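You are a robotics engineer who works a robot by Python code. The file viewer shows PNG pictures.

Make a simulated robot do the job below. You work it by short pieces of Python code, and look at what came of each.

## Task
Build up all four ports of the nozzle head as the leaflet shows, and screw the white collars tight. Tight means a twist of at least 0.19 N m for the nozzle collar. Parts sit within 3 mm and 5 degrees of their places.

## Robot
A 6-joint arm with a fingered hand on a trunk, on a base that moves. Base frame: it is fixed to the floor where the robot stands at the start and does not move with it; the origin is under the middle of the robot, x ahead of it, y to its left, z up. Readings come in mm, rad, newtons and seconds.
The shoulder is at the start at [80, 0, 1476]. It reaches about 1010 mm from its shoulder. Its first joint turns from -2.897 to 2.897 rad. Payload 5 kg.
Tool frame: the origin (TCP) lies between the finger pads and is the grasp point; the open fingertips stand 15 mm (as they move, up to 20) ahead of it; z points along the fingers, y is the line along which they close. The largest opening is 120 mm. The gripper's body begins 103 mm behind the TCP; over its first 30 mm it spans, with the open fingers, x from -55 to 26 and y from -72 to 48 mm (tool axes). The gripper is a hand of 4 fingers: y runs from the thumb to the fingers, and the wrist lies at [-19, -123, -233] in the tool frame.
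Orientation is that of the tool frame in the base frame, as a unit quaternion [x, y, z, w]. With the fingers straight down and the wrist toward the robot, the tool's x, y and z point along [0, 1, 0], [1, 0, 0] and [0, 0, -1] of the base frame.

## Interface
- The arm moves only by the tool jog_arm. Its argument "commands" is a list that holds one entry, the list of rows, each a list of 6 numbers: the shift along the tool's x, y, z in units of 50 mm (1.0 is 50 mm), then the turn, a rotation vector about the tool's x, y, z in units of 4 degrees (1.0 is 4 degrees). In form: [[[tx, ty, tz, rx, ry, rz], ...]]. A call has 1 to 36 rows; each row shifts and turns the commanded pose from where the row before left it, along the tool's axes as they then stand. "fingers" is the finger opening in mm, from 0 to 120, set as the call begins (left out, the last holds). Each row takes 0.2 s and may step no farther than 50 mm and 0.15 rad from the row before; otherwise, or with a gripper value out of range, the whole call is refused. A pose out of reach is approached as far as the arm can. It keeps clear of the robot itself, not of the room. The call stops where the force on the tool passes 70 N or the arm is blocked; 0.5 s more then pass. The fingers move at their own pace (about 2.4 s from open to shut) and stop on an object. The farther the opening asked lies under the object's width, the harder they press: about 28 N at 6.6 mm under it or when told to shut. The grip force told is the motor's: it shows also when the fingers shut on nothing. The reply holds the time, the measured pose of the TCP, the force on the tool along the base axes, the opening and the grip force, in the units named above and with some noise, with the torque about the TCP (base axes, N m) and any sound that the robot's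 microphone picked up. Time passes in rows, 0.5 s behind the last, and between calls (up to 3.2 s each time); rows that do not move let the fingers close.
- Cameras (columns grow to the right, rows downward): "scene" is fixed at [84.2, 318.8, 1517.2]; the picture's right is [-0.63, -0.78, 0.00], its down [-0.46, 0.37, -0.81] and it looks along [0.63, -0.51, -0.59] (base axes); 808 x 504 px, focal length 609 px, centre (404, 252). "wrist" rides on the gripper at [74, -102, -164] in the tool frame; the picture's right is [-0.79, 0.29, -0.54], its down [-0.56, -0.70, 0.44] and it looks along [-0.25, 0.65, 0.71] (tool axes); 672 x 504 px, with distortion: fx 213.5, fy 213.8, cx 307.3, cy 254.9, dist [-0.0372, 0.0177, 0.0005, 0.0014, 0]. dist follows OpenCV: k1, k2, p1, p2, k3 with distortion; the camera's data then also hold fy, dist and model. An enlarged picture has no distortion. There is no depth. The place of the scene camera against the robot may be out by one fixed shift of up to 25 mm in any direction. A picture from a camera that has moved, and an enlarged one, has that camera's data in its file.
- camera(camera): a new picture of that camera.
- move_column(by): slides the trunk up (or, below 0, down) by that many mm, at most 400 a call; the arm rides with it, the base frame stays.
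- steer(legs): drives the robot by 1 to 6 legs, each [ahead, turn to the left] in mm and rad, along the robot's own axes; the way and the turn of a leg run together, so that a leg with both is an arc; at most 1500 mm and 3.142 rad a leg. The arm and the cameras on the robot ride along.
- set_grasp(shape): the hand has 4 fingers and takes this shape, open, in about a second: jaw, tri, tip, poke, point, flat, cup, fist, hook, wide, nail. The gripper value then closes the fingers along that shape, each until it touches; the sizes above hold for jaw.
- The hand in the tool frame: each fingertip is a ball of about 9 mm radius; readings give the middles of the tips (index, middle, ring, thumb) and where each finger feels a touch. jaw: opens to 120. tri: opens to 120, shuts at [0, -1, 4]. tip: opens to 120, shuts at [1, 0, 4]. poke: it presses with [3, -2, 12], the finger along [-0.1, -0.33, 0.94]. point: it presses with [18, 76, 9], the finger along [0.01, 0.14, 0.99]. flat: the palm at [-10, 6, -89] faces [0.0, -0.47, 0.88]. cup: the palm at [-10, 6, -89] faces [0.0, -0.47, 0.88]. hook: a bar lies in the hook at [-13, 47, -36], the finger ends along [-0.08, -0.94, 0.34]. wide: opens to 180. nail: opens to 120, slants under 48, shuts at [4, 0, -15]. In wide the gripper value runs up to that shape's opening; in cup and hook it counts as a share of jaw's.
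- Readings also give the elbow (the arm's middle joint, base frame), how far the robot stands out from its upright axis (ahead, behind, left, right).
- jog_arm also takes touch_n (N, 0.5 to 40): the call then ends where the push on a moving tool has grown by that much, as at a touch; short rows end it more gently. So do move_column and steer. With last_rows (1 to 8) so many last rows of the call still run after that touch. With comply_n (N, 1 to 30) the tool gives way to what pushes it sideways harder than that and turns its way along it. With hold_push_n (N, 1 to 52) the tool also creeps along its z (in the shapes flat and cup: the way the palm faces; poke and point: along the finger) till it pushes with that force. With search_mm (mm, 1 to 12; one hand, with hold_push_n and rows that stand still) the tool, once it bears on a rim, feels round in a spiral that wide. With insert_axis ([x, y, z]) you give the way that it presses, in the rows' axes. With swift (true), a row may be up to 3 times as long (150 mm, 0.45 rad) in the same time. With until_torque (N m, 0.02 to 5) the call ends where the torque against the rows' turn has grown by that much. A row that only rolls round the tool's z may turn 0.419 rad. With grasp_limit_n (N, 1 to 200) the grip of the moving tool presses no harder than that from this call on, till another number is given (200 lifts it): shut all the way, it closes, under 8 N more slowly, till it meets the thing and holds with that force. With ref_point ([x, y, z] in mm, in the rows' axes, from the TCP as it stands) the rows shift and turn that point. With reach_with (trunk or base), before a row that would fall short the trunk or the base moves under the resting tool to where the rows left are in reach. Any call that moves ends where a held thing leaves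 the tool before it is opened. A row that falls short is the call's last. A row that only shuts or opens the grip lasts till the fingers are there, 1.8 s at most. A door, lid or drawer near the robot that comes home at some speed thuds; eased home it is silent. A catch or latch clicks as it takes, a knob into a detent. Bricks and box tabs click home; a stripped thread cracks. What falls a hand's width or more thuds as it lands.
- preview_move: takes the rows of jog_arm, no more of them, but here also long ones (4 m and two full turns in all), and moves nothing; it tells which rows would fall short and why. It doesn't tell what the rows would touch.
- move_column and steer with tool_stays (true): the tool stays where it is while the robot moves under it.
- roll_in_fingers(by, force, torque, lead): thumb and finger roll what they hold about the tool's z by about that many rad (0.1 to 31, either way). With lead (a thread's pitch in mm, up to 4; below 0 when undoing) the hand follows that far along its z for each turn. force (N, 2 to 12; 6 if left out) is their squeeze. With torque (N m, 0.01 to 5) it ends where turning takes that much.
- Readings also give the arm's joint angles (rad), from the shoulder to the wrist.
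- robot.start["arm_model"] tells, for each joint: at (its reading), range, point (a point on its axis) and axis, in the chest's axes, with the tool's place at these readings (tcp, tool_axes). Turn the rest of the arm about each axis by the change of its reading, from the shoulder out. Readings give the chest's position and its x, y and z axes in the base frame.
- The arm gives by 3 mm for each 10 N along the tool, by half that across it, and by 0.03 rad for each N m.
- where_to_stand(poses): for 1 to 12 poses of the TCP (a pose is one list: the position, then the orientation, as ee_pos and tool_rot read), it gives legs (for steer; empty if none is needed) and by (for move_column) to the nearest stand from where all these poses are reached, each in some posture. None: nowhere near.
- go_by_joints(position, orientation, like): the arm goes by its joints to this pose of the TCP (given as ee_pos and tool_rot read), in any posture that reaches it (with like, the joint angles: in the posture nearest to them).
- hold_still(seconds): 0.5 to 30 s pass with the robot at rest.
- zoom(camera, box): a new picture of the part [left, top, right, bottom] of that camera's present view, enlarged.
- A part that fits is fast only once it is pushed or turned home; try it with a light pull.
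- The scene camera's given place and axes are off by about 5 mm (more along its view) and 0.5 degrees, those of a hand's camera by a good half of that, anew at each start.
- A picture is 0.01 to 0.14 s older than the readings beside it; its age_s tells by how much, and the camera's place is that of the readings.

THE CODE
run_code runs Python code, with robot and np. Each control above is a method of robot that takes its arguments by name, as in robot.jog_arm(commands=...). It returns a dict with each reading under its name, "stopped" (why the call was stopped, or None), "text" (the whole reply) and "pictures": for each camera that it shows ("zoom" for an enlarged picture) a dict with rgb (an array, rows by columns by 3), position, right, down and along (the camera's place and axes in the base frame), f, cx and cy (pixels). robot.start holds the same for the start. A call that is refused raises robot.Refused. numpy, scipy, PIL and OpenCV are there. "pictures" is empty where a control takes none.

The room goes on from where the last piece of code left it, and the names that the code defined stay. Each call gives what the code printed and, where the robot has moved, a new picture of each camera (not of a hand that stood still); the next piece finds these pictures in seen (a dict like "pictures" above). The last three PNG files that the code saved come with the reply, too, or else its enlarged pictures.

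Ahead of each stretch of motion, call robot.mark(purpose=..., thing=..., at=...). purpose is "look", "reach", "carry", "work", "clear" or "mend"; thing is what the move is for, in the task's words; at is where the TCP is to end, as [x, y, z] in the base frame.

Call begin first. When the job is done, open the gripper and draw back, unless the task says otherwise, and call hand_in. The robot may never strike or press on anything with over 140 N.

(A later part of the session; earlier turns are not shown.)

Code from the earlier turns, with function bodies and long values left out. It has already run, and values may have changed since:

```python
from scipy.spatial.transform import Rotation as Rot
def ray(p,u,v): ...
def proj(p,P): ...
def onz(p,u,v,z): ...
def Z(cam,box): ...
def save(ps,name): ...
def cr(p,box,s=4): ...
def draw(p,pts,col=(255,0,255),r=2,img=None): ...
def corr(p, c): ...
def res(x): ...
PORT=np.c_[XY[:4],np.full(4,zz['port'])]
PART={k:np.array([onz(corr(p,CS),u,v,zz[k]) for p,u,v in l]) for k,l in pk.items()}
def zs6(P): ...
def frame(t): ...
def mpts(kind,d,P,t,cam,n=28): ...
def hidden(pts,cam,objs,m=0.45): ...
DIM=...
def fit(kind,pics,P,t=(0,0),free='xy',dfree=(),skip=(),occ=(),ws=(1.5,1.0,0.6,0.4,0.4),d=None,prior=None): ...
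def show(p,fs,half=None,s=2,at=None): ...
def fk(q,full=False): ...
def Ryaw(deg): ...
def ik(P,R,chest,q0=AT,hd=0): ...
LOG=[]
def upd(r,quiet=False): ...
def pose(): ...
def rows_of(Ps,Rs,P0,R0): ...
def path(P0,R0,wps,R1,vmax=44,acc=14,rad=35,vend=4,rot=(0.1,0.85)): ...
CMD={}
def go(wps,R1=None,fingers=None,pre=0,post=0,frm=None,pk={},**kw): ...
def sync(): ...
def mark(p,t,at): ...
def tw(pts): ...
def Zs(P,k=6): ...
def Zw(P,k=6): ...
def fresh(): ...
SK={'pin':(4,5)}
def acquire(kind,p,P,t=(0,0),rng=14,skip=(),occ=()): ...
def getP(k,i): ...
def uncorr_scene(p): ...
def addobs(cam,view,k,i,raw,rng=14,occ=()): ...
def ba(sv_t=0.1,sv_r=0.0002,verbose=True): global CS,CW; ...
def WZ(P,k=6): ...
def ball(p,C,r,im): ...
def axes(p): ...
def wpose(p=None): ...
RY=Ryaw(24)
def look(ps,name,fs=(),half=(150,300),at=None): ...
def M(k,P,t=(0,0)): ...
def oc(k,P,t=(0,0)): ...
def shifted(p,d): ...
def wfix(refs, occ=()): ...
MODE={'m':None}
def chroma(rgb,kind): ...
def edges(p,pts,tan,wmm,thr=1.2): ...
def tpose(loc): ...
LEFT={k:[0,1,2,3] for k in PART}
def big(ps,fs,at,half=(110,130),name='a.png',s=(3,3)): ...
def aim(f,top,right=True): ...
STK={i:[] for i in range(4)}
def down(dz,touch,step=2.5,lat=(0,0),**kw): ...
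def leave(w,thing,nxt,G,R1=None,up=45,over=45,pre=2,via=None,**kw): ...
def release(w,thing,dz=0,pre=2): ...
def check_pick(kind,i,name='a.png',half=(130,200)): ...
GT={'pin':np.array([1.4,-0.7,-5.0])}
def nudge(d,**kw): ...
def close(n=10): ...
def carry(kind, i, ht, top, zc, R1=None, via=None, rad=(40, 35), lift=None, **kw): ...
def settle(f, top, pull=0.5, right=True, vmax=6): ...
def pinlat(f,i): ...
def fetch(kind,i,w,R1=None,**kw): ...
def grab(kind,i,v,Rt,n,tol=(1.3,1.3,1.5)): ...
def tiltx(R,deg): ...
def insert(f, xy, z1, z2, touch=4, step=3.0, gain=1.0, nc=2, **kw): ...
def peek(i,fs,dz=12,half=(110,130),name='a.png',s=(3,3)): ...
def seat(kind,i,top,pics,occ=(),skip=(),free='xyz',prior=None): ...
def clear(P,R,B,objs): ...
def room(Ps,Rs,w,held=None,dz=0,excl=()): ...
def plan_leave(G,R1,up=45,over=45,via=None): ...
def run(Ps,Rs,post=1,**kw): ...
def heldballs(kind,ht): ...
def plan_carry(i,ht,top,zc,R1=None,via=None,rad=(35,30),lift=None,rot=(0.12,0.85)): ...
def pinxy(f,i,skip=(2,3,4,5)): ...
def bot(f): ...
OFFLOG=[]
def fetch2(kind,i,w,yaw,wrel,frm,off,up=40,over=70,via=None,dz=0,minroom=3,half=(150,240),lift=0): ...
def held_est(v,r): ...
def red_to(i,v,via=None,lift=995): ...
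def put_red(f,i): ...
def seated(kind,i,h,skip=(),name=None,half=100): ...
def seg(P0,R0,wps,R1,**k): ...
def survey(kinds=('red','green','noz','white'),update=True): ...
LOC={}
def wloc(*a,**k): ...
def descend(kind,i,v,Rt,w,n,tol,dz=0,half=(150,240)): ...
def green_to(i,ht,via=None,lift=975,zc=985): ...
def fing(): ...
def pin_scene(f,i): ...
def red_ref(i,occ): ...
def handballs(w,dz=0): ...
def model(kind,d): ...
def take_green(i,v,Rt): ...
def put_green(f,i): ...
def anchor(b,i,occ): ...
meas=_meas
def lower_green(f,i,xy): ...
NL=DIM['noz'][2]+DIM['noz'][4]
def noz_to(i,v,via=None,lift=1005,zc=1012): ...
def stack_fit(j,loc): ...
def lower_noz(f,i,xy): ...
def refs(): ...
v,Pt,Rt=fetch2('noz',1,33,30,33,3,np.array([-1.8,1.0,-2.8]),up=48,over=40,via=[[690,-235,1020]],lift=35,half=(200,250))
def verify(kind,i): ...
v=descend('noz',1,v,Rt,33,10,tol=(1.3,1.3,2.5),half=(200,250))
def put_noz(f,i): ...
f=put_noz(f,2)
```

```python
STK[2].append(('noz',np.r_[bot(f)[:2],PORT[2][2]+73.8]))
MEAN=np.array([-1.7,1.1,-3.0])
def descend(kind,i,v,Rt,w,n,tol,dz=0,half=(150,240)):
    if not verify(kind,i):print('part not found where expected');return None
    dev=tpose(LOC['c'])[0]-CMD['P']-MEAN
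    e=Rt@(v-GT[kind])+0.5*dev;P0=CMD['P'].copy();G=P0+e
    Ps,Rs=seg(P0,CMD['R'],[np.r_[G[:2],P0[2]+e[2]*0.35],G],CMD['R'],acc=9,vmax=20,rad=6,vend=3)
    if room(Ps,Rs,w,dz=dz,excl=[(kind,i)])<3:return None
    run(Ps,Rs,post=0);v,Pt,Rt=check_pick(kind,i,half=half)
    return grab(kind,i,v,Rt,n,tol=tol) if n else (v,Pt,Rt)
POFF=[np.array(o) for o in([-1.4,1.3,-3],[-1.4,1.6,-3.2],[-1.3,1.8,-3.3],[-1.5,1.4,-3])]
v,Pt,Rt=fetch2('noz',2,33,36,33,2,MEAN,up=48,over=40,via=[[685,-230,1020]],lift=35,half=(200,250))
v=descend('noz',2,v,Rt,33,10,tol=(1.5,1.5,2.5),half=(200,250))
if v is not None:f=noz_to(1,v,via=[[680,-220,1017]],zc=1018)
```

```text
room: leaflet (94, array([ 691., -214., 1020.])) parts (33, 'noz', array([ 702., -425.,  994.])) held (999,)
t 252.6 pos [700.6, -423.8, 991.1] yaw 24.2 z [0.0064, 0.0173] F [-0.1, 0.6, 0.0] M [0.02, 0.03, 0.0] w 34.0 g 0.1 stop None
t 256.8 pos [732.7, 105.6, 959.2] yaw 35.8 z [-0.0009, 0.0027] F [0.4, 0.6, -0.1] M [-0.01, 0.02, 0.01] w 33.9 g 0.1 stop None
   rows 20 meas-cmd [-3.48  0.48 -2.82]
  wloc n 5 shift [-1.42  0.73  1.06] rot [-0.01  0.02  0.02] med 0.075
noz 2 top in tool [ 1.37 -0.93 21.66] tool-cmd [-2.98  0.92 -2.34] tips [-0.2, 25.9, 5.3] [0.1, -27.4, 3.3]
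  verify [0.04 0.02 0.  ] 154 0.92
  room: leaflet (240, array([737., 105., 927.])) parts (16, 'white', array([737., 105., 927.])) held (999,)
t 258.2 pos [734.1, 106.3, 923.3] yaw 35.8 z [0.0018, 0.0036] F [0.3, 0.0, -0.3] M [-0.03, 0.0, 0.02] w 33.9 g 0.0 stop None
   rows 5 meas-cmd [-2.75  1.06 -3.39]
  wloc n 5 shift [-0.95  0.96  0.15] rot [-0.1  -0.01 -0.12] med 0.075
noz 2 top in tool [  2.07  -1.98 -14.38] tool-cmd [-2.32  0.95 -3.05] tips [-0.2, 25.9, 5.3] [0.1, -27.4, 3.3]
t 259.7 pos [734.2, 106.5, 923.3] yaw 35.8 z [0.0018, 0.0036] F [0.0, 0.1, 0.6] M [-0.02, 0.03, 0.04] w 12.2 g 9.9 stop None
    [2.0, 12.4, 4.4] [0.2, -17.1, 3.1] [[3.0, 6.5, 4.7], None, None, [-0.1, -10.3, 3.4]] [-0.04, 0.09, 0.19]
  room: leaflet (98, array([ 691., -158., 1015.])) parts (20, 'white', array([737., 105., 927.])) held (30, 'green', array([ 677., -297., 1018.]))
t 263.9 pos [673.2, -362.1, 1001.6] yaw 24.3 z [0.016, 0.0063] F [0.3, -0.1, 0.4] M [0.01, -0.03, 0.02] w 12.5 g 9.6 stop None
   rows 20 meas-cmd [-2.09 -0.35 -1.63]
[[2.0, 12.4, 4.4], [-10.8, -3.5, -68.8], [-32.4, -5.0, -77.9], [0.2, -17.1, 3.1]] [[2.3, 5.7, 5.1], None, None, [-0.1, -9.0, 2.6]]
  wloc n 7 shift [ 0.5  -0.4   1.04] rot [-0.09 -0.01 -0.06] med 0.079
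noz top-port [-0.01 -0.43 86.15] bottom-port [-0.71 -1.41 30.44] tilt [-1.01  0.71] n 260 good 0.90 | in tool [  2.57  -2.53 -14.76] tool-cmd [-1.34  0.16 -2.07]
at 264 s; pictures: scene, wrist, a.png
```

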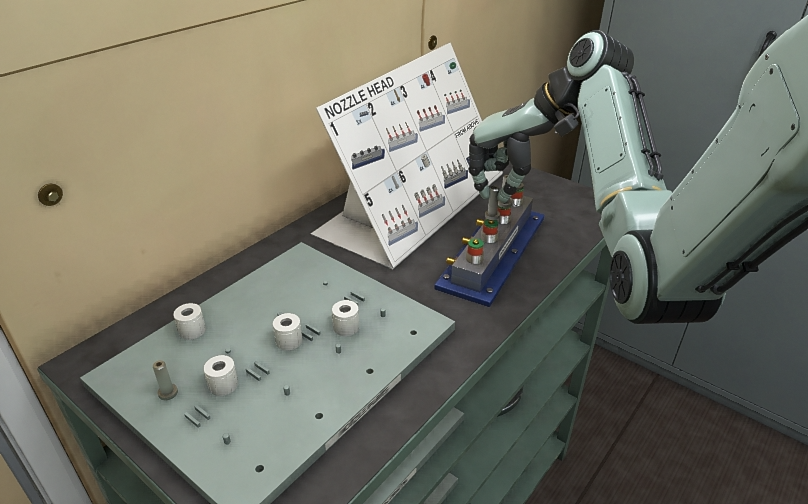

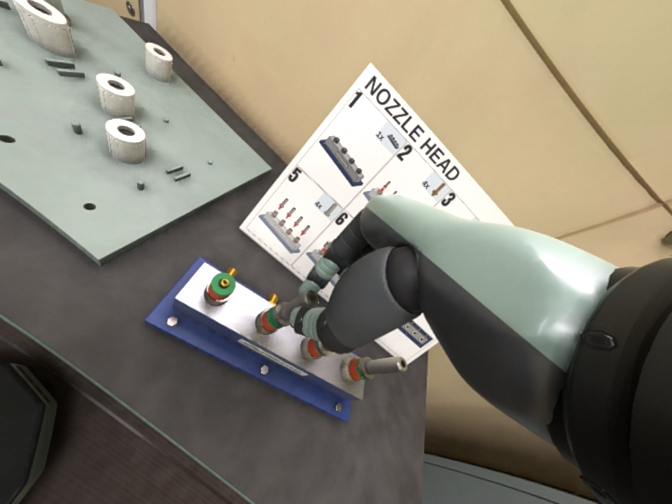

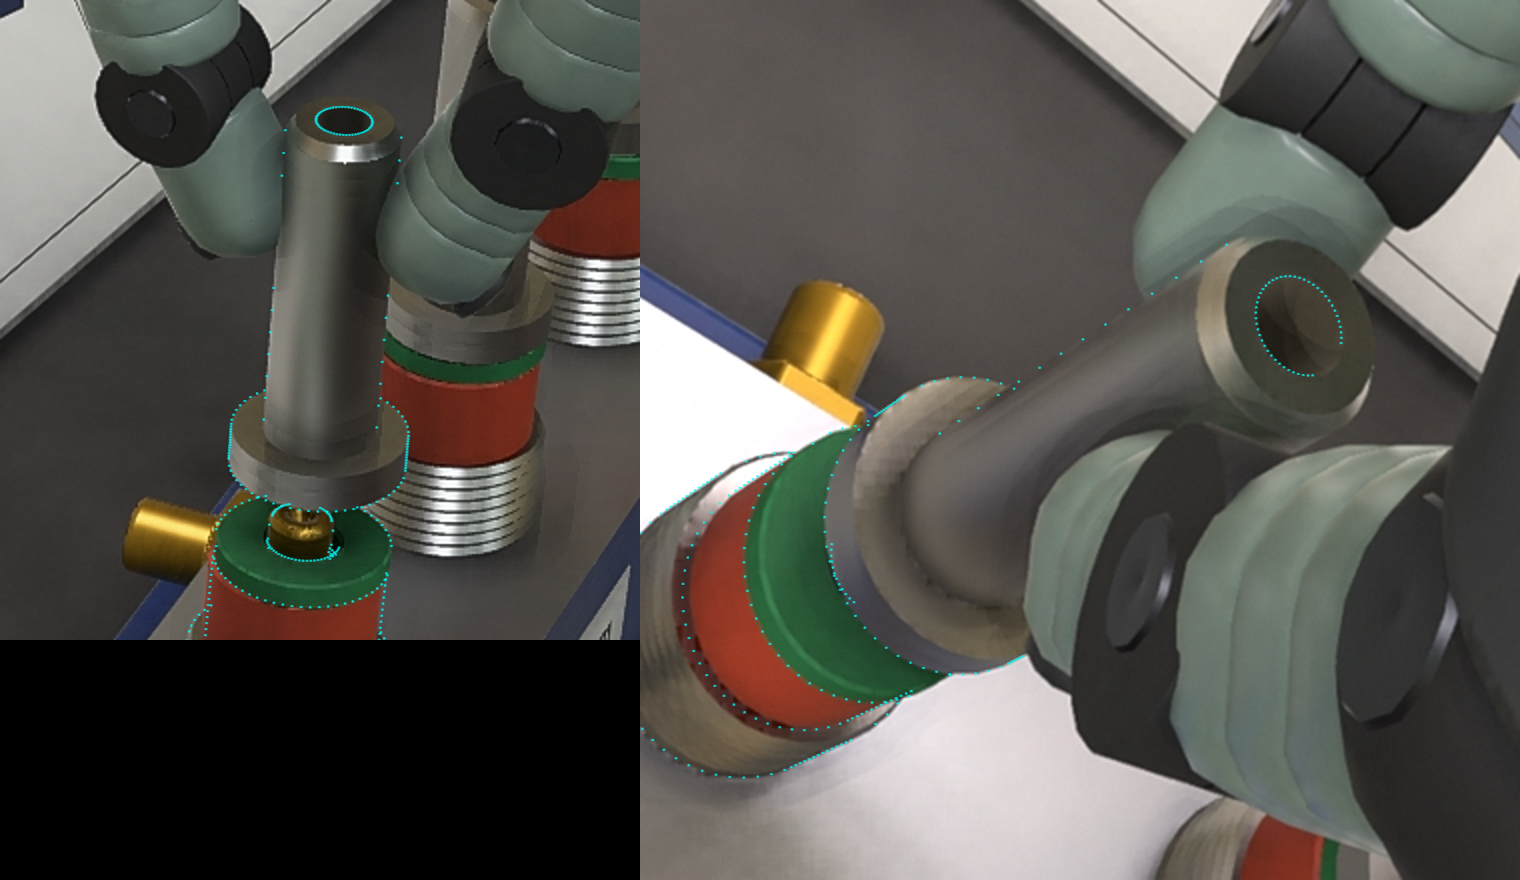

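```python
OFFP=np.array([-1.4,1.4,-3.0])
f=put_noz(f,1)
survey(('noz','white'))
```

```text
t 264.7 pos [673.8, -361.2, 995.9] yaw 24.3 z [0.0296, 0.0237] F [0.7, 0.0, -0.5] M [0.0, 0.01, 0.01] w 12.5 g 10.5 stop None
   rows 3 meas-cmd [-1.47  0.13 -2.22] [-0.06 -0.08  0.34]
  wloc n 7 shift [0.15 0.93 0.06] rot [-0.06  0.03 -0.17] med 0.086
noz top-port [ 0.82  0.67 81.02] bottom-port [ 0.94  0.64 25.3 ] tilt [-0.03 -0.12] n 279 good 0.88 | in tool [  2.49  -2.37 -14.58] tool-cmd [-0.42  1.1  -1.85]
t 266.2 pos [670.8, -362.4, 989.4] yaw 24.5 z [0.0323, 0.0244] F [0.1, -0.8, 3.5] M [0.01, -0.03, 0.01] w 12.1 g 9.7 stop None
   meas-cmd [-3.41 -0.37 -0.71] [2.0, 12.4, 4.4] [2.4, -16.9, 3.1] [[3.5, 6.3, 5.2], None, None, [1.3, -9.2, 2.9]]
  wloc n 7 shift [-0.59  0.63  0.29] rot [-0.02  0.06 -0.12] med 0.084
noz top-port [-2.37  1.   74.26] bottom-port [-1.44  1.05 18.54] tilt [ 0.06 -0.96] n 261 good 0.85 | in tool [  3.28  -2.46 -14.67] tool-cmd [-2.12  1.46 -0.7 ]
at 266 s; pictures: scene, wrist, a.png, b.png
```

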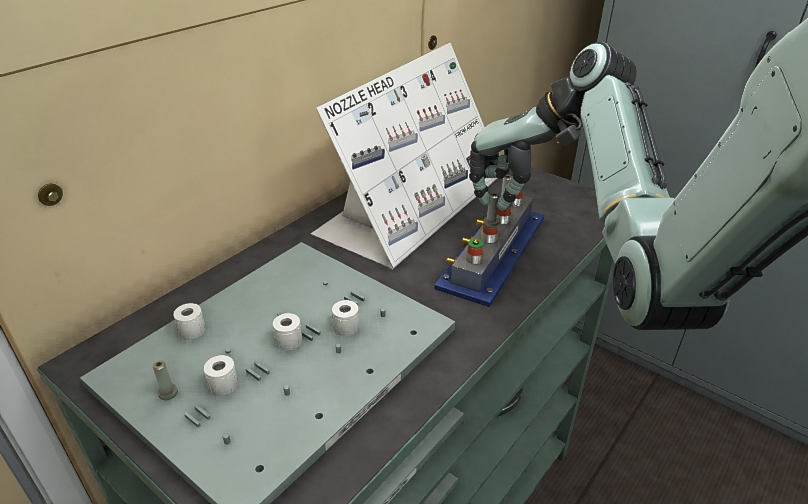

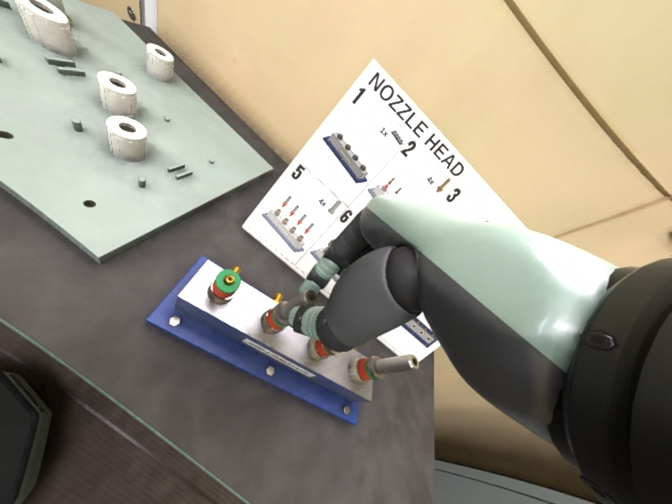

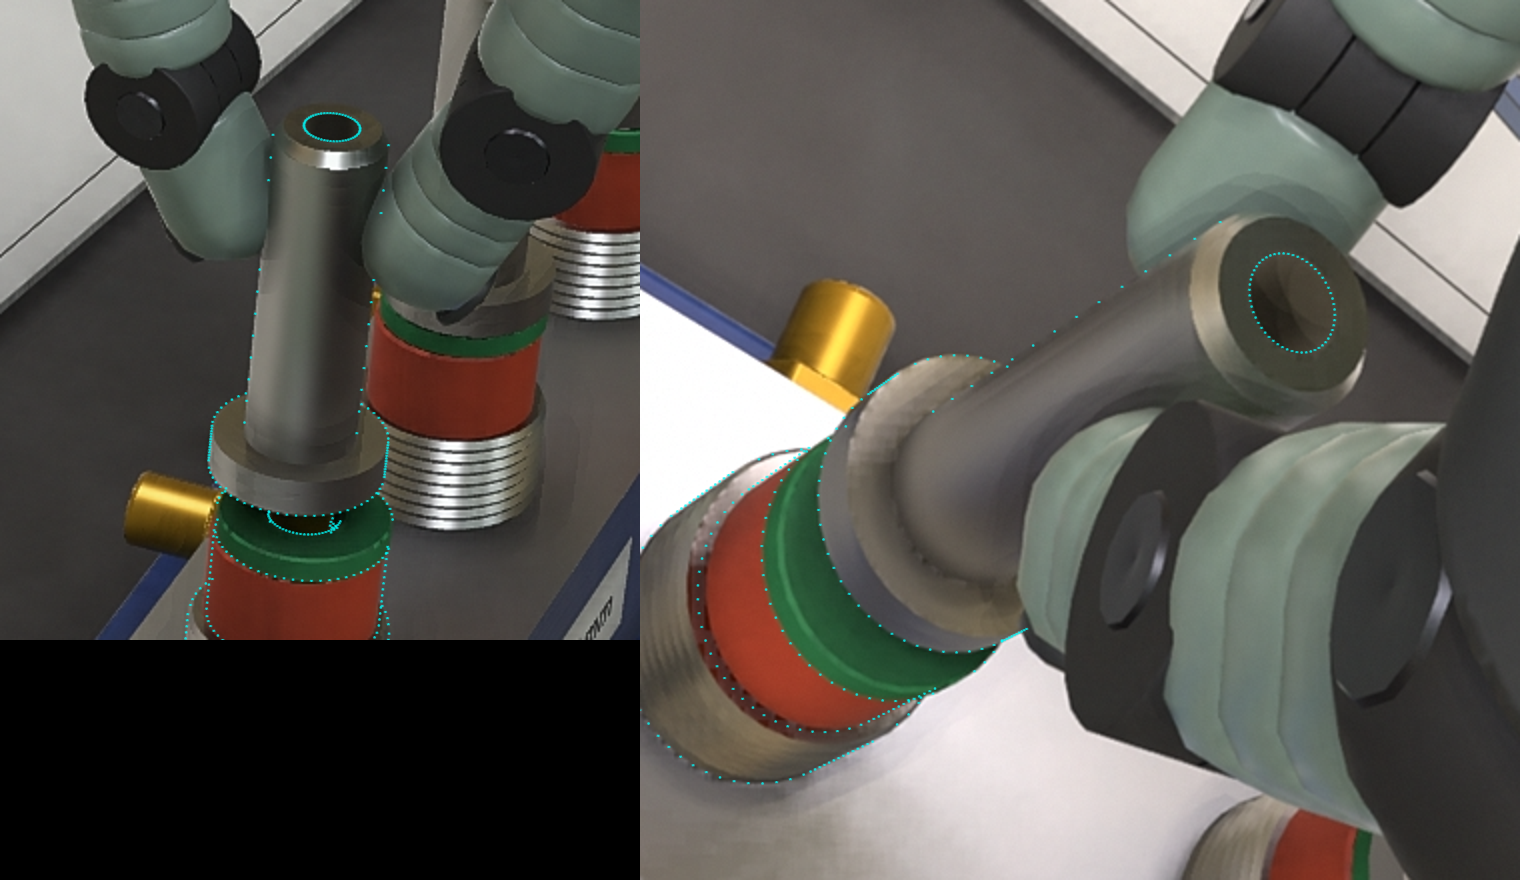

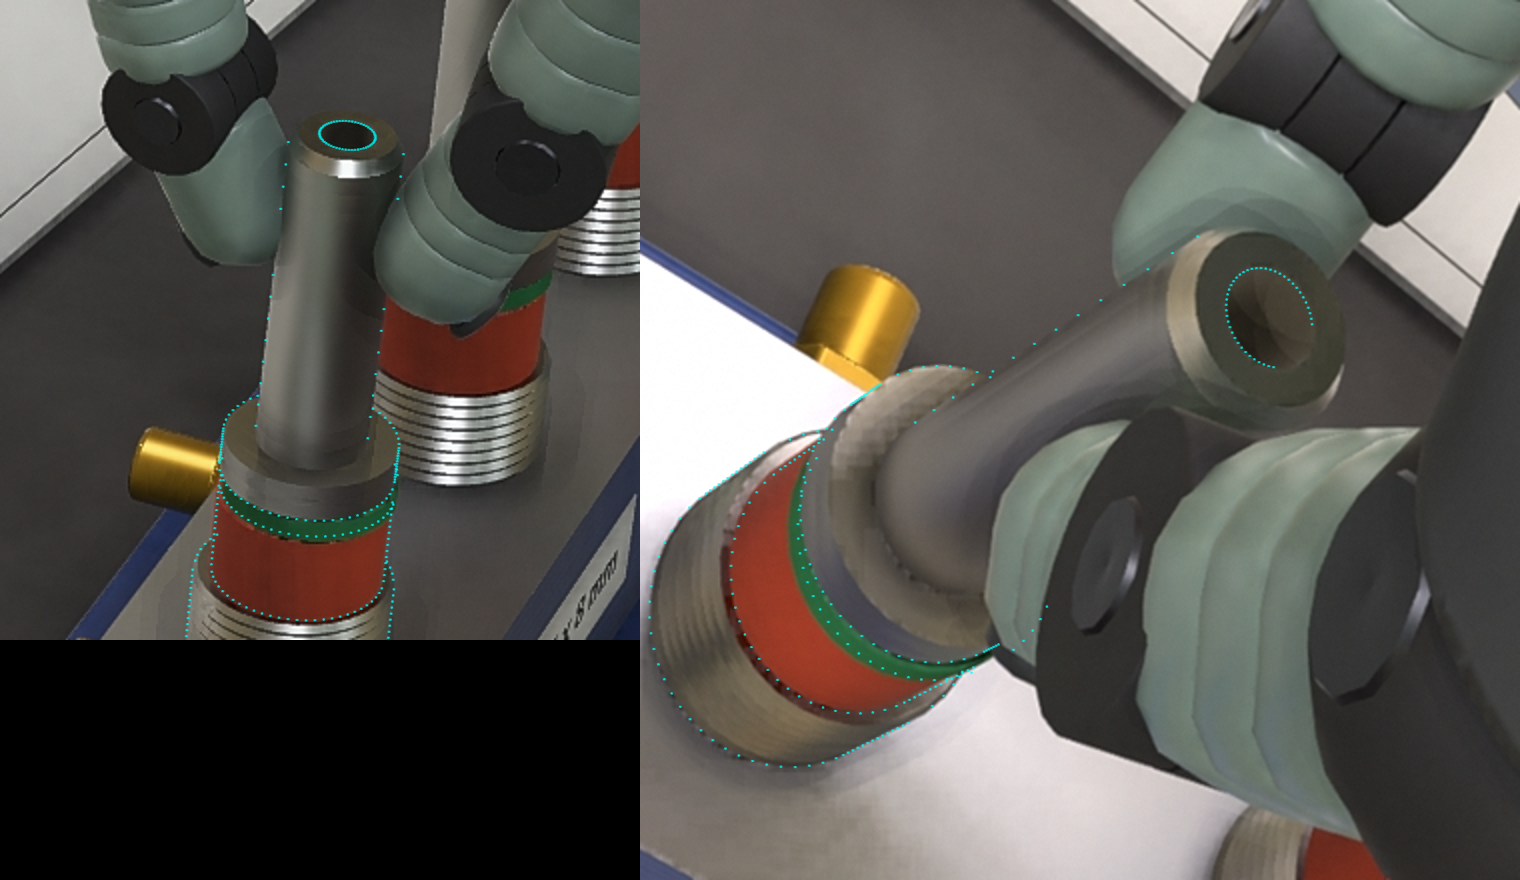

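```python
STK[1].append(('noz',np.r_[bot(f)[:2],PORT[1][2]+73.8]))
MEAN=np.array([-1.9,1.0,-2.4]);POFF[0]=np.array([-1.4,0.9,-2.2])
v,Pt,Rt=fetch2('noz',3,33,24,33,1,MEAN,up=48,over=40,via=[[675,-200,1020]],lift=35,half=(200,250))
v=descend('noz',3,v,Rt,33,10,tol=(1.5,1.5,2.5),half=(200,250))
if v is not None:f=noz_to(0,v,zc=1018)
```

```text
room: leaflet (108, array([ 677., -197., 1021.])) parts (30, 'noz', array([ 674., -362.,  990.])) held (999,)
t 267.8 pos [672.6, -360.9, 987.1] yaw 24.2 z [0.0324, 0.0243] F [-0.3, 0.9, 0.2] M [0.0, 0.01, -0.01] w 33.6 g 0.0 stop None
t 272.1 pos [709.3, 202.5, 957.8] yaw 24.0 z [-0.0005, -0.0044] F [-0.5, -0.1, 0.0] M [0.0, 0.01, -0.01] w 33.5 g 0.1 stop None
   rows 21 meas-cmd [-4.7   0.53 -3.62]
  wloc n 3 shift [-0.13 -0.29  0.92] rot [-0.09 -0.09 -0.03] med 0.053
noz 3 top in tool [ 2.05 -0.13 18.88] tool-cmd [-3.59  0.25 -4.52] tips [1.7, 26.1, 5.0] [0.1, -25.9, 2.8]
  verify [ 0.03 -0.02  0.  ] 154 0.87
  room: leaflet (348, array([715., 202., 929.])) parts (22, 'white', array([715., 202., 927.])) held (999,)
t 273.4 pos [711.1, 203.2, 925.3] yaw 24.1 z [0.0006, -0.0028] F [0.8, 0.0, -0.2] M [0.02, 0.0, -0.02] w 33.5 g 0.2 stop None
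   rows 5 meas-cmd [-3.75  0.89 -2.18]
  wloc n 3 shift [ 0.44 -0.33  0.47] rot [ 0.03 -0.1  -0.14] med 0.056
noz 3 top in tool [  1.26  -0.9  -14.08] tool-cmd [-4.04  0.85 -3.54] tips [1.7, 26.1, 5.0] [0.1, -25.9, 2.8]
t 275.1 pos [711.2, 203.3, 924.8] yaw 24.1 z [0.0017, -0.0011] F [-0.3, 0.6, -0.6] M [0.02, -0.02, 0.02] w 11.8 g 10.0 stop None
    [1.4, 12.0, 4.5] [-0.7, -18.0, 2.8] [[1.9, 4.9, 4.7], None, None, [-0.2, -9.8, 2.1]] [0.3, 0.26, -0.04]
  room: leaflet (120, array([ 668., -151., 1014.])) parts (26, 'white', array([715., 202., 927.])) held (40, 'white', array([715., 202., 963.]))
t 279.4 pos [645.8, -297.5, 999.6] yaw 24.2 z [0.0177, 0.0052] F [-0.5, -0.1, -0.5] M [0.0, 0.03, -0.01] w 11.0 g 10.0 stop None
   rows 21 meas-cmd [-2.44  0.88 -2.94]
[[1.4, 12.0, 4.5], [-10.6, -1.6, -68.6], [-32.8, -5.3, -78.9], [-0.5, -17.2, 2.7]] [[2.5, 6.0, 4.9], None, None, [1.1, -10.1, 3.5]]
  wloc n 7 shift [0.13 0.91 0.55] rot [-0.02 -0.11 -0.02] med 0.082
noz top-port [-0.53  0.27 83.7 ] bottom-port [ 0.78  0.88 28.  ] tilt [ 0.62 -1.34] n 278 good 0.90 | in tool [  1.26  -3.78 -14.67] tool-cmd [-1.63  1.27 -3.7 ]
at 279 s; pictures: scene, wrist, a.png
```

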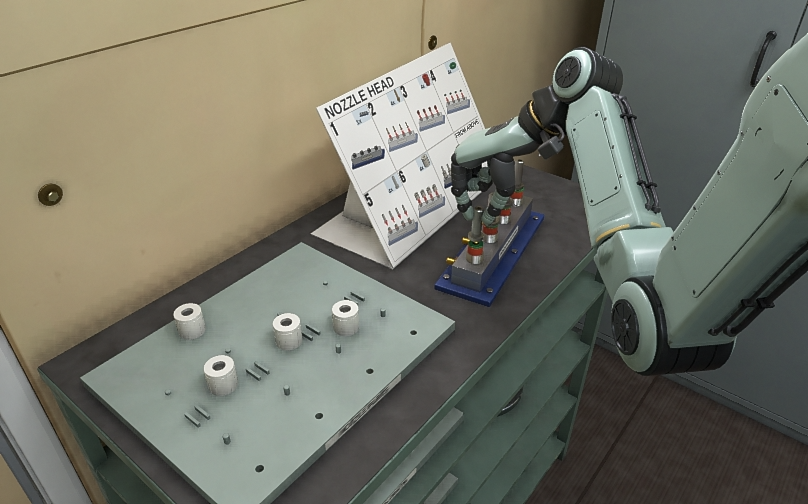

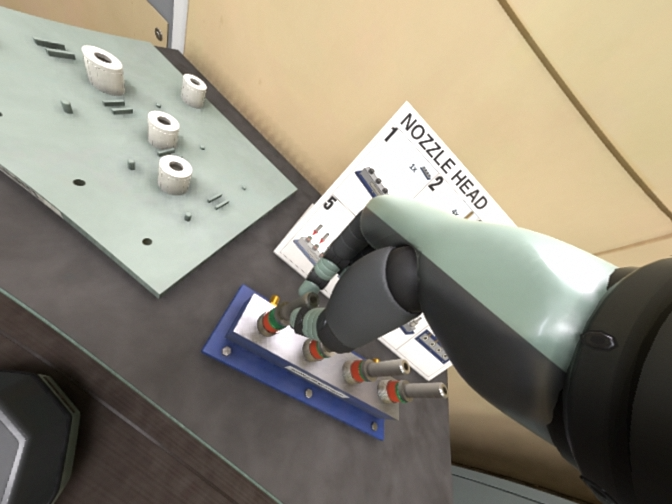

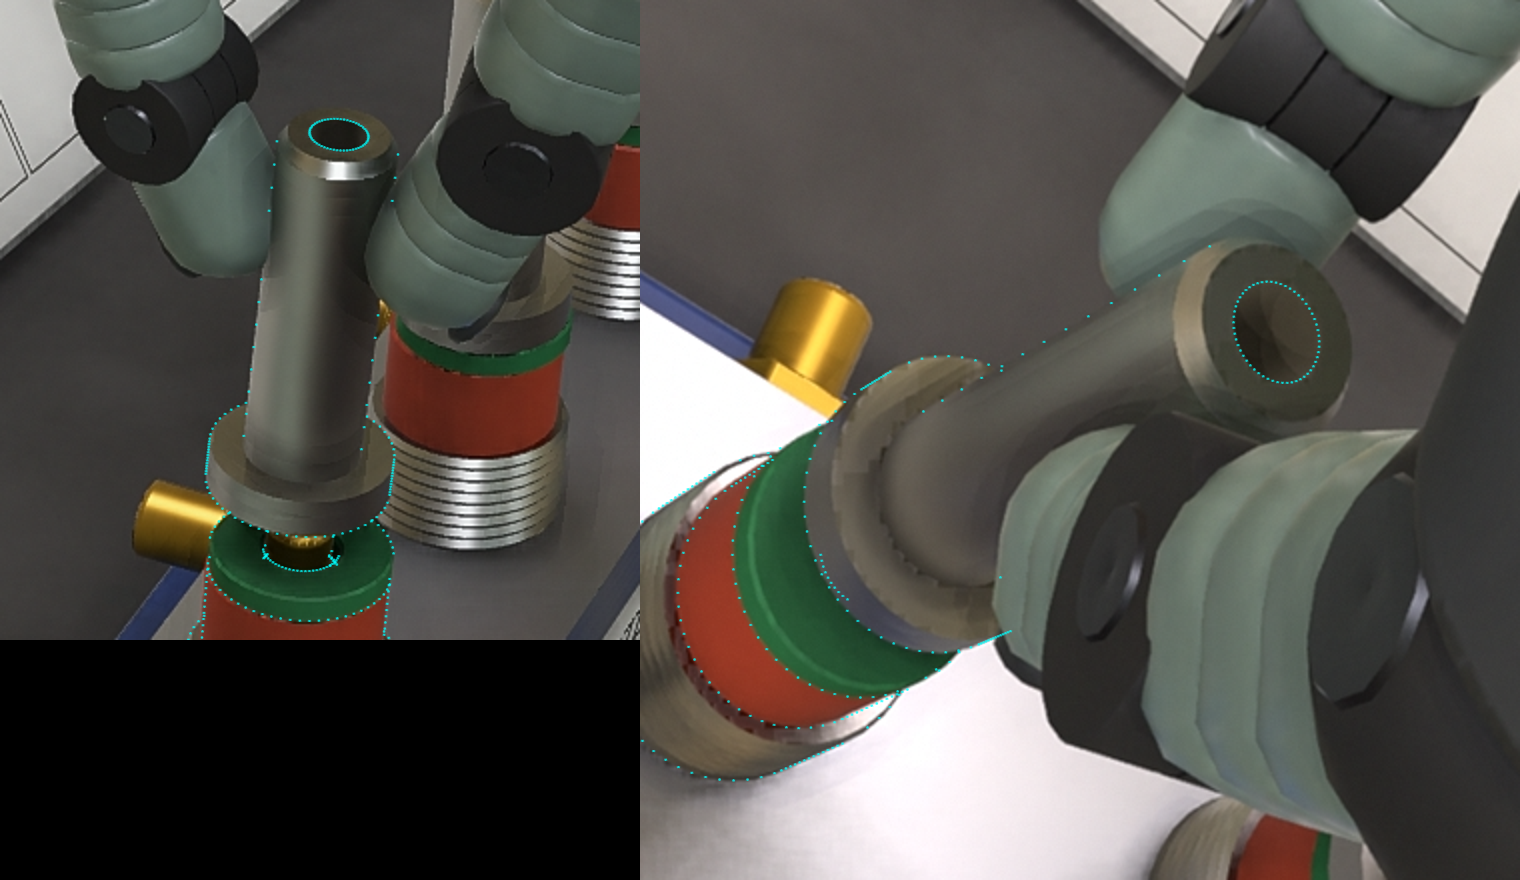

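```python
import inspect
print(bot(f)-STK[0][0][1], f['good'])
f=put_noz(f,0)
```

```text
[0.77 0.45 5.54] 0.9028776978417267
t 280.9 pos [646.4, -296.4, 989.5] yaw 24.1 z [0.0006, -0.0028] F [0.7, 0.0, 0.9] M [0.01, 0.02, 0.03] w 11.0 g 10.1 stop None
   meas-cmd [-2.03  1.98 -2.25] [1.4, 12.0, 4.5] [-0.5, -17.2, 2.7] [[2.6, 5.5, 4.6], None, None, [1.1, -10.1, 3.5]]
  wloc n 7 shift [-0.41  0.66  0.24] rot [-0.08 -0.11  0.01] med 0.088
noz top-port [ 0.16  1.58 74.1 ] bottom-port [ 0.31  1.37 18.38] tilt [-0.22 -0.15] n 275 good 0.87 | in tool [  1.29  -3.75 -14.96] tool-cmd [-1.4   2.41 -2.88]
at 281 s; pictures: scene, wrist, b.png
```

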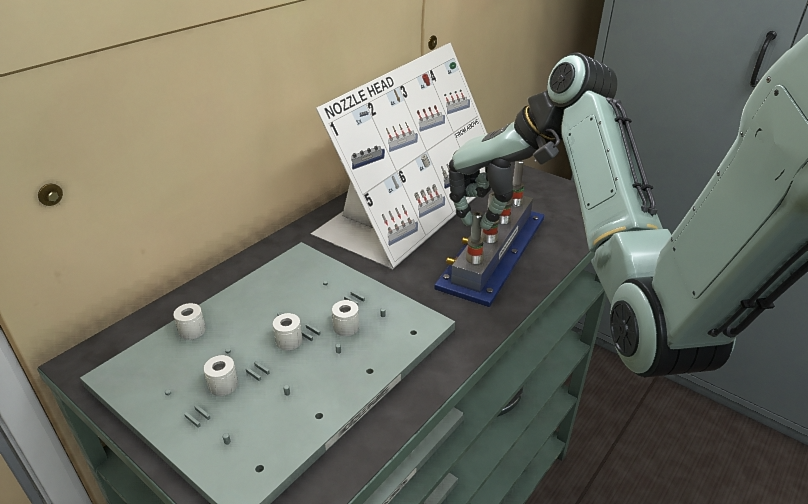

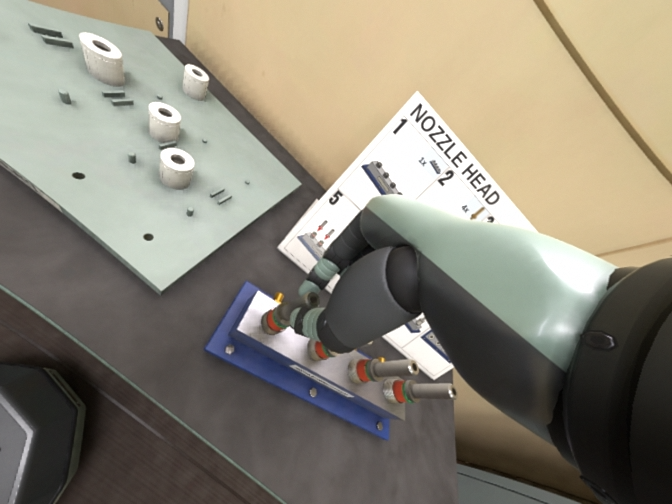

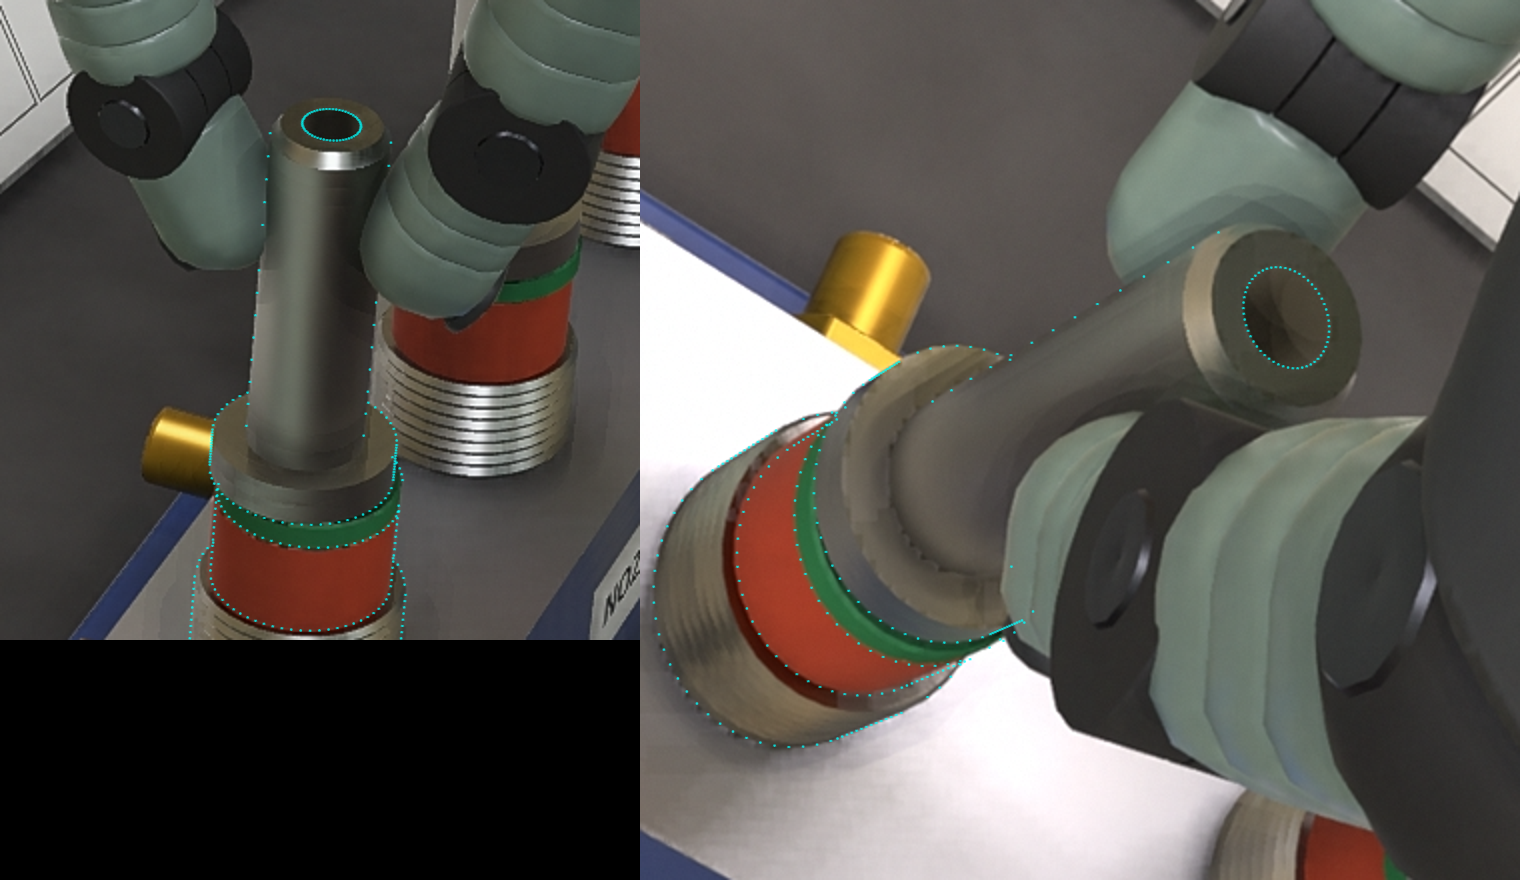

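```python
print(type(LOG),len(LOG),LOG[-1].keys() if isinstance(LOG[-1],dict) else LOG[-1])
seenw=set()
for r in LOG:
    try:
        k=(round(r['width']/2),round(r['gripper_force']/4))
        if k in seenw: continue
        seenw.add(k);print(r['clock'],r['shape'],r['width'],r['gripper_force'],r['fingertips'])
    except Exception as e: pass
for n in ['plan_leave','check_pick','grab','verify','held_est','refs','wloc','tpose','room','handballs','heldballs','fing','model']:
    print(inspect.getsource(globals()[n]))
print(DIM,GT,LEFT)
```

```text
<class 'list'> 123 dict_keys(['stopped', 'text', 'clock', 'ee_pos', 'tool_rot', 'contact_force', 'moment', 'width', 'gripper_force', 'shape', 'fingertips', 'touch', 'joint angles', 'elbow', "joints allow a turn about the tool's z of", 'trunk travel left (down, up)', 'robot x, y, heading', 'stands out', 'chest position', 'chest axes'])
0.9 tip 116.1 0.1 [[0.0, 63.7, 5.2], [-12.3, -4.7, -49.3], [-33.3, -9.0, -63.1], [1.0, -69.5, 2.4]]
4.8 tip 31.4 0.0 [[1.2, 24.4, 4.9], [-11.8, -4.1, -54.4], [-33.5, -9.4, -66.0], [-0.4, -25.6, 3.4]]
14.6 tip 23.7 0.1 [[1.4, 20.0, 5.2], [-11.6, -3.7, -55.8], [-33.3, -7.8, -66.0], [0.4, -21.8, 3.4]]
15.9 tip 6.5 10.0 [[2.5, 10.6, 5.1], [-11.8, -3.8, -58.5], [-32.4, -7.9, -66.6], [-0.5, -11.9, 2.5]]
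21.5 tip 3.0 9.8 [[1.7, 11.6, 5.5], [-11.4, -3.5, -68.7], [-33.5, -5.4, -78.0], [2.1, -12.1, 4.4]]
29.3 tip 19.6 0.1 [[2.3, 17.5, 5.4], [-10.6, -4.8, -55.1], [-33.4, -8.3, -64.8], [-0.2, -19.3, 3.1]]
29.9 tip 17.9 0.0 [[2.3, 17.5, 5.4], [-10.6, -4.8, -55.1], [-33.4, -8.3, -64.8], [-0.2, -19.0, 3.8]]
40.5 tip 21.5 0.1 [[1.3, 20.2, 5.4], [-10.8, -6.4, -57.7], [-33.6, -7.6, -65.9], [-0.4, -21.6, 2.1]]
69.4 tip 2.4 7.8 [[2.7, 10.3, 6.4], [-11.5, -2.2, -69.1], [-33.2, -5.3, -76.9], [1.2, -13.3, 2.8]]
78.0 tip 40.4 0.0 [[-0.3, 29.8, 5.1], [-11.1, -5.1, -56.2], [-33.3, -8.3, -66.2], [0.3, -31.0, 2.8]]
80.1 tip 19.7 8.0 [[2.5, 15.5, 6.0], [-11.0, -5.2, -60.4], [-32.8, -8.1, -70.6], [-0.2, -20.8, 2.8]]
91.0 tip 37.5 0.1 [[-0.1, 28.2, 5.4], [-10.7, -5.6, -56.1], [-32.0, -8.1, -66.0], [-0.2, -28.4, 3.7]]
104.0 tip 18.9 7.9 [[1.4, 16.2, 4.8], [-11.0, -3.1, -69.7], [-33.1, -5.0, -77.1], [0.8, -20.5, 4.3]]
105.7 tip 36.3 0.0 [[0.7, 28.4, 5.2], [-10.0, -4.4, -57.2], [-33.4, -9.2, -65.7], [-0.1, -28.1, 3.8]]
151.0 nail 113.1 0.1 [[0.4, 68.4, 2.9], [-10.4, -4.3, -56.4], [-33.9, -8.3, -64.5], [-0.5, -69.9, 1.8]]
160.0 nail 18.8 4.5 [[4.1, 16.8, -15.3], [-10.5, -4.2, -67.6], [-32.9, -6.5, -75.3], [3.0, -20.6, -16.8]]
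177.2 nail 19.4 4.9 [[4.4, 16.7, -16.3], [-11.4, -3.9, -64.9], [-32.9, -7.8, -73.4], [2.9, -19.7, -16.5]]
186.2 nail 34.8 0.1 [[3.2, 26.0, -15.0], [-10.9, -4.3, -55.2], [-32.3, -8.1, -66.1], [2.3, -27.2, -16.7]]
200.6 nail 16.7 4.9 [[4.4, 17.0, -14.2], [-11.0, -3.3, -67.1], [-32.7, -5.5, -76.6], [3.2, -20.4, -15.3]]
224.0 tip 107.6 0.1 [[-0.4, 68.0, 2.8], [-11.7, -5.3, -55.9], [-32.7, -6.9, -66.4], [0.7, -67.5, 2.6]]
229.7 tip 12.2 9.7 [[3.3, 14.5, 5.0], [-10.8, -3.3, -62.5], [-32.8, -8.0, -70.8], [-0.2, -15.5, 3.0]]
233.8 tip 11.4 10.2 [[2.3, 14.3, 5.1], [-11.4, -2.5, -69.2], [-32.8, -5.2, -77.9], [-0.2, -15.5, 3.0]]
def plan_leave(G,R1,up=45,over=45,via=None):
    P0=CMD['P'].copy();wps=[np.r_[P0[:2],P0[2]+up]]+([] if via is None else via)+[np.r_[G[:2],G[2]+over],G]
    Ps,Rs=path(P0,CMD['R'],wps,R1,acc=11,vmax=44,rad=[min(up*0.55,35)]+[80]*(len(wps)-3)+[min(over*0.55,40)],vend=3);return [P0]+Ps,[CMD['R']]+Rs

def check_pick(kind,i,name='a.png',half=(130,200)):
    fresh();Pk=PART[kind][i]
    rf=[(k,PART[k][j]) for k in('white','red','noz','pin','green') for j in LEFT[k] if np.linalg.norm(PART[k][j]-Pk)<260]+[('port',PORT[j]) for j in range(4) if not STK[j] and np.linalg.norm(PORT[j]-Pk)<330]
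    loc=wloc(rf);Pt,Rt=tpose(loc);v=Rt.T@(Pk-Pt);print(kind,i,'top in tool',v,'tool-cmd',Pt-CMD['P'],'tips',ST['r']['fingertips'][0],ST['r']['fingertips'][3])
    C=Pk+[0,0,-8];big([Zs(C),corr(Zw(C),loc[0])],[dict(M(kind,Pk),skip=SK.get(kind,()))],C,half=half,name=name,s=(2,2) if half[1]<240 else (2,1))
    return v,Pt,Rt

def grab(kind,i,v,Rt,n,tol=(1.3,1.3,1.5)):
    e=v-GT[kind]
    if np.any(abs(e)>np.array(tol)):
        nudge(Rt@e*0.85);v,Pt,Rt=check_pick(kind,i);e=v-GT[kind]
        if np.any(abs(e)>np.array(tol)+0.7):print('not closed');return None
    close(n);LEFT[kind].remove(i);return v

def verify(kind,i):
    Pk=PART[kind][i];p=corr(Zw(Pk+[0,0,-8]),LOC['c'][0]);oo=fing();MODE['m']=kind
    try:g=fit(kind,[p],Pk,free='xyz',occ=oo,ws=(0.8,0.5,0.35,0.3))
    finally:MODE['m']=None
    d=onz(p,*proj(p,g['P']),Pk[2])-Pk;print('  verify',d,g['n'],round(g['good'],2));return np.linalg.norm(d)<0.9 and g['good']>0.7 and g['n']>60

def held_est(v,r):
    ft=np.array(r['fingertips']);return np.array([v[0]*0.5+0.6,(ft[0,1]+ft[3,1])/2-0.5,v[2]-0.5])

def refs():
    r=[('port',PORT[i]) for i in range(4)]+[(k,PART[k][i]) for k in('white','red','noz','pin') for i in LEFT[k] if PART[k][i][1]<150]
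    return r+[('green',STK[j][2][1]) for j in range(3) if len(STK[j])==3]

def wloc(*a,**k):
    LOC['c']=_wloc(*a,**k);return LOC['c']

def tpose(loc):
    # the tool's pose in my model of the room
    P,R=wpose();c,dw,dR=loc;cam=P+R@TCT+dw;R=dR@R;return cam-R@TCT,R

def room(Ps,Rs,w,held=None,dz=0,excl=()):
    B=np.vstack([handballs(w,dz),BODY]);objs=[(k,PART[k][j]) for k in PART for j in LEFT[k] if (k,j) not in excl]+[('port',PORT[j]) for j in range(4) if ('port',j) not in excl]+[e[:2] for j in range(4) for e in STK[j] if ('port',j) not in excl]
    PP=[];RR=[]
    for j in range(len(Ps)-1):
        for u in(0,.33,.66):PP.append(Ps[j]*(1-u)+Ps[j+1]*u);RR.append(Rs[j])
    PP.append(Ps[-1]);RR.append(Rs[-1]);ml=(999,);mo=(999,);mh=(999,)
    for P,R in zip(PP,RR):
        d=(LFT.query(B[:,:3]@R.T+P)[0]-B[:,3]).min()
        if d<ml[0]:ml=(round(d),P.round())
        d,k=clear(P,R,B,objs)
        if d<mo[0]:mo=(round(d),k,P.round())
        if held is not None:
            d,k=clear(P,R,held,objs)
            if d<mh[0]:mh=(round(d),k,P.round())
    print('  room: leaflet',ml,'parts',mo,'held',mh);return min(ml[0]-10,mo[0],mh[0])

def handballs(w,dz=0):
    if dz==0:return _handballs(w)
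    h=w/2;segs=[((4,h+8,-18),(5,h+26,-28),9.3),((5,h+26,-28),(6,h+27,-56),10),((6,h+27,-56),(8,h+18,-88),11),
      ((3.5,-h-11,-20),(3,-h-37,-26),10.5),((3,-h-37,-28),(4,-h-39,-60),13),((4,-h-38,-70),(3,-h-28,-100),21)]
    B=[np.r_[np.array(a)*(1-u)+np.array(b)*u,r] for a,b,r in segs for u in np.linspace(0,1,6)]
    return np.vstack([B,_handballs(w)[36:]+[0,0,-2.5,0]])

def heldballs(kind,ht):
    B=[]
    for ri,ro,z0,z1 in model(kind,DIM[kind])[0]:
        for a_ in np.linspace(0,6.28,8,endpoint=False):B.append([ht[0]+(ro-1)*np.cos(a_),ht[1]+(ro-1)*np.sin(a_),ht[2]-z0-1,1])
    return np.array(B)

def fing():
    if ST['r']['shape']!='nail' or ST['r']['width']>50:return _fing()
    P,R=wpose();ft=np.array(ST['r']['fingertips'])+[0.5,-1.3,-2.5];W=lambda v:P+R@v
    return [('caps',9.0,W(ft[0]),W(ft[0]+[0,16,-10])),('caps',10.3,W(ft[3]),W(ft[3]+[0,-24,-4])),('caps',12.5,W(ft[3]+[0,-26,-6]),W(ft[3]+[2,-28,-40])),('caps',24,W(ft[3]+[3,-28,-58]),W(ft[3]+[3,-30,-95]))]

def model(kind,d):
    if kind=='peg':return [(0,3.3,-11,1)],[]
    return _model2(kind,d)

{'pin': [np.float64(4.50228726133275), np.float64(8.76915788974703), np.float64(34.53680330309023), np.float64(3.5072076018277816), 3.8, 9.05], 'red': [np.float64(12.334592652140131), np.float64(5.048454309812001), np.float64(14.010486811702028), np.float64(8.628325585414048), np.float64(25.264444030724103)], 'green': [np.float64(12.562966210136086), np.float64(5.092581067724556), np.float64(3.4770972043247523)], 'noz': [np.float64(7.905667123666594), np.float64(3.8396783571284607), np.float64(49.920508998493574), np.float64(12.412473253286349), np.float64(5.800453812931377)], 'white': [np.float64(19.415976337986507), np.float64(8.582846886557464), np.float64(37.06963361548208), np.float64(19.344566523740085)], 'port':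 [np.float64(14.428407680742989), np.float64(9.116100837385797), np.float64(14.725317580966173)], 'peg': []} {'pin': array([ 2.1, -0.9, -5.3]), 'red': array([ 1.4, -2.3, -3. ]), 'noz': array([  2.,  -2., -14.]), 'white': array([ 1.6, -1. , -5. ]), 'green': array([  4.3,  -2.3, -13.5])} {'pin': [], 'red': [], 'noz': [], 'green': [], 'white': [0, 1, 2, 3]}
at 281 s; pictures: none, as the robot has not moved
```

```python
from PIL import Image,ImageDraw
def handpic(name='h.png',extra=None):
    P,R=wpose();C=P+R@[0,0,-40]
    a=Zs(C);b=Zw(C,3) if False else Zw(C)
    return a,b
a,b=handpic();print(a['rgb'].shape,a['f'],b['rgb'].shape,b['f'])
```

```text
(504, 808, 3) 3654.2 (506, 672, 3) 1273.6
at 281 s; pictures: 1328_zoom.png, 1329_zoom.png
```

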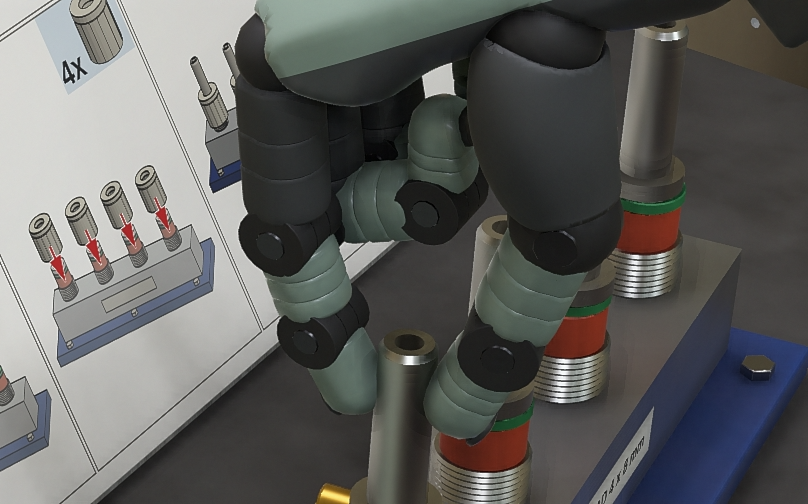

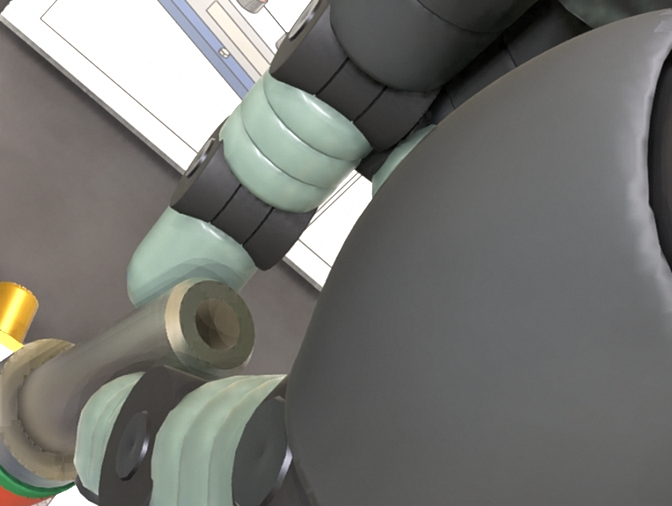

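```python
Pt,Rt=f['Pt'],f['Rt']
def onx(p,u,v,x,Pt,Rt):
    o,d=ray(p,u,v);o=Rt.T@(o-Pt);d=Rt.T@d;t=(x-o[0])/d[0];return o+t*d
for nm,(u,v),xs in [('mid DIP hub',(424,213),(-4,-1.5,1)),('idx DIP',(304,342),(9,11.5,14)),('idx PIP',(269,245),(12,14,16)),('th',(495,361),(9,11,13)),('mid tip',(438,122),(-11,-9))]:
    print(nm,[onx(a,u,v,x,Pt,Rt).round(1) for x in xs])
print('view dir in tool',Rt.T@ray(a,404,252)[1])
print(robot.start.keys())
```

```text
mid DIP hub [array([ -4. ,  -3.1, -51. ]), array([ -1.5,  -3.9, -52.5]), array([  1. ,  -4.7, -54. ])]
idx DIP [array([  9. ,  22.5, -11.6]), array([ 11.5,  21.6, -13.2]), array([ 14. ,  20.6, -14.9])]
idx PIP [array([ 12. ,  32.9, -40.1]), array([ 14. ,  32.1, -41.3]), array([ 16. ,  31.3, -42.6])]
th [array([  9. , -30. , -21.1]), array([ 11. , -30.7, -22.4]), array([ 13. , -31.3, -23.7])]
mid tip [array([-11. ,  -2.3, -73.9]), array([ -9. ,  -3. , -75.1])]
view dir in tool [-0.81  0.28  0.51]
dict_keys(['stopped', 'text', 'clock', 'ee_pos', 'tool_rot', 'contact_force', 'moment', 'width', 'gripper_force', 'shape', 'fingertips', 'joint angles', 'elbow', 'trunk travel left (down, up)', 'robot x, y, heading', 'stands out', 'chest position', 'chest axes', 'pictures', 'arm_model'])
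at 281 s; pictures: none, as the robot has not moved
```

```python
STK[0].append(('noz',np.r_[bot(f)[:2],PORT[0][2]+73.8]))
print([len(s) for s in STK])
def tilty(R,deg): return R@Rot.from_rotvec([0,np.radians(deg),0]).as_matrix()
RC=tilty(RY,7);print(RC.T@[0,0,1])
GT['white']=np.array([2.8,-2.0,-5.0])
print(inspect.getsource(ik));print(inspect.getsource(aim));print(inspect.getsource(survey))
for i in range(4):
    for h in (28,120):
        G=PORT[i]+[0,0,h]-RC@GT['white']-POFF[i]
        pr=robot.preview_move(commands=[rows_of([G],[RC],CMD['P'],CMD['R'])]);print(i,h,pr['text'][:150].replace('\n',' | '))
    G=PORT[i]+[0,0,28]-RC@GT['white'];room([G,G+[0,0,1]],[RC,RC],54,excl=[('port',i)])
for j in range(4):
    G=PART['white'][j]-RC@GT['white']-MEAN
    pr=robot.preview_move(commands=[rows_of([G],[RC],CMD['P'],CMD['R'])]);print('collar',j,pr['text'][:150].replace('\n',' | '))
survey(['white'])
```

```text
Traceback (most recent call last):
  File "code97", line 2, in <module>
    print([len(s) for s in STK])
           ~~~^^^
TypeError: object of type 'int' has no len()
at 281 s; pictures: none, as the robot has not moved
```

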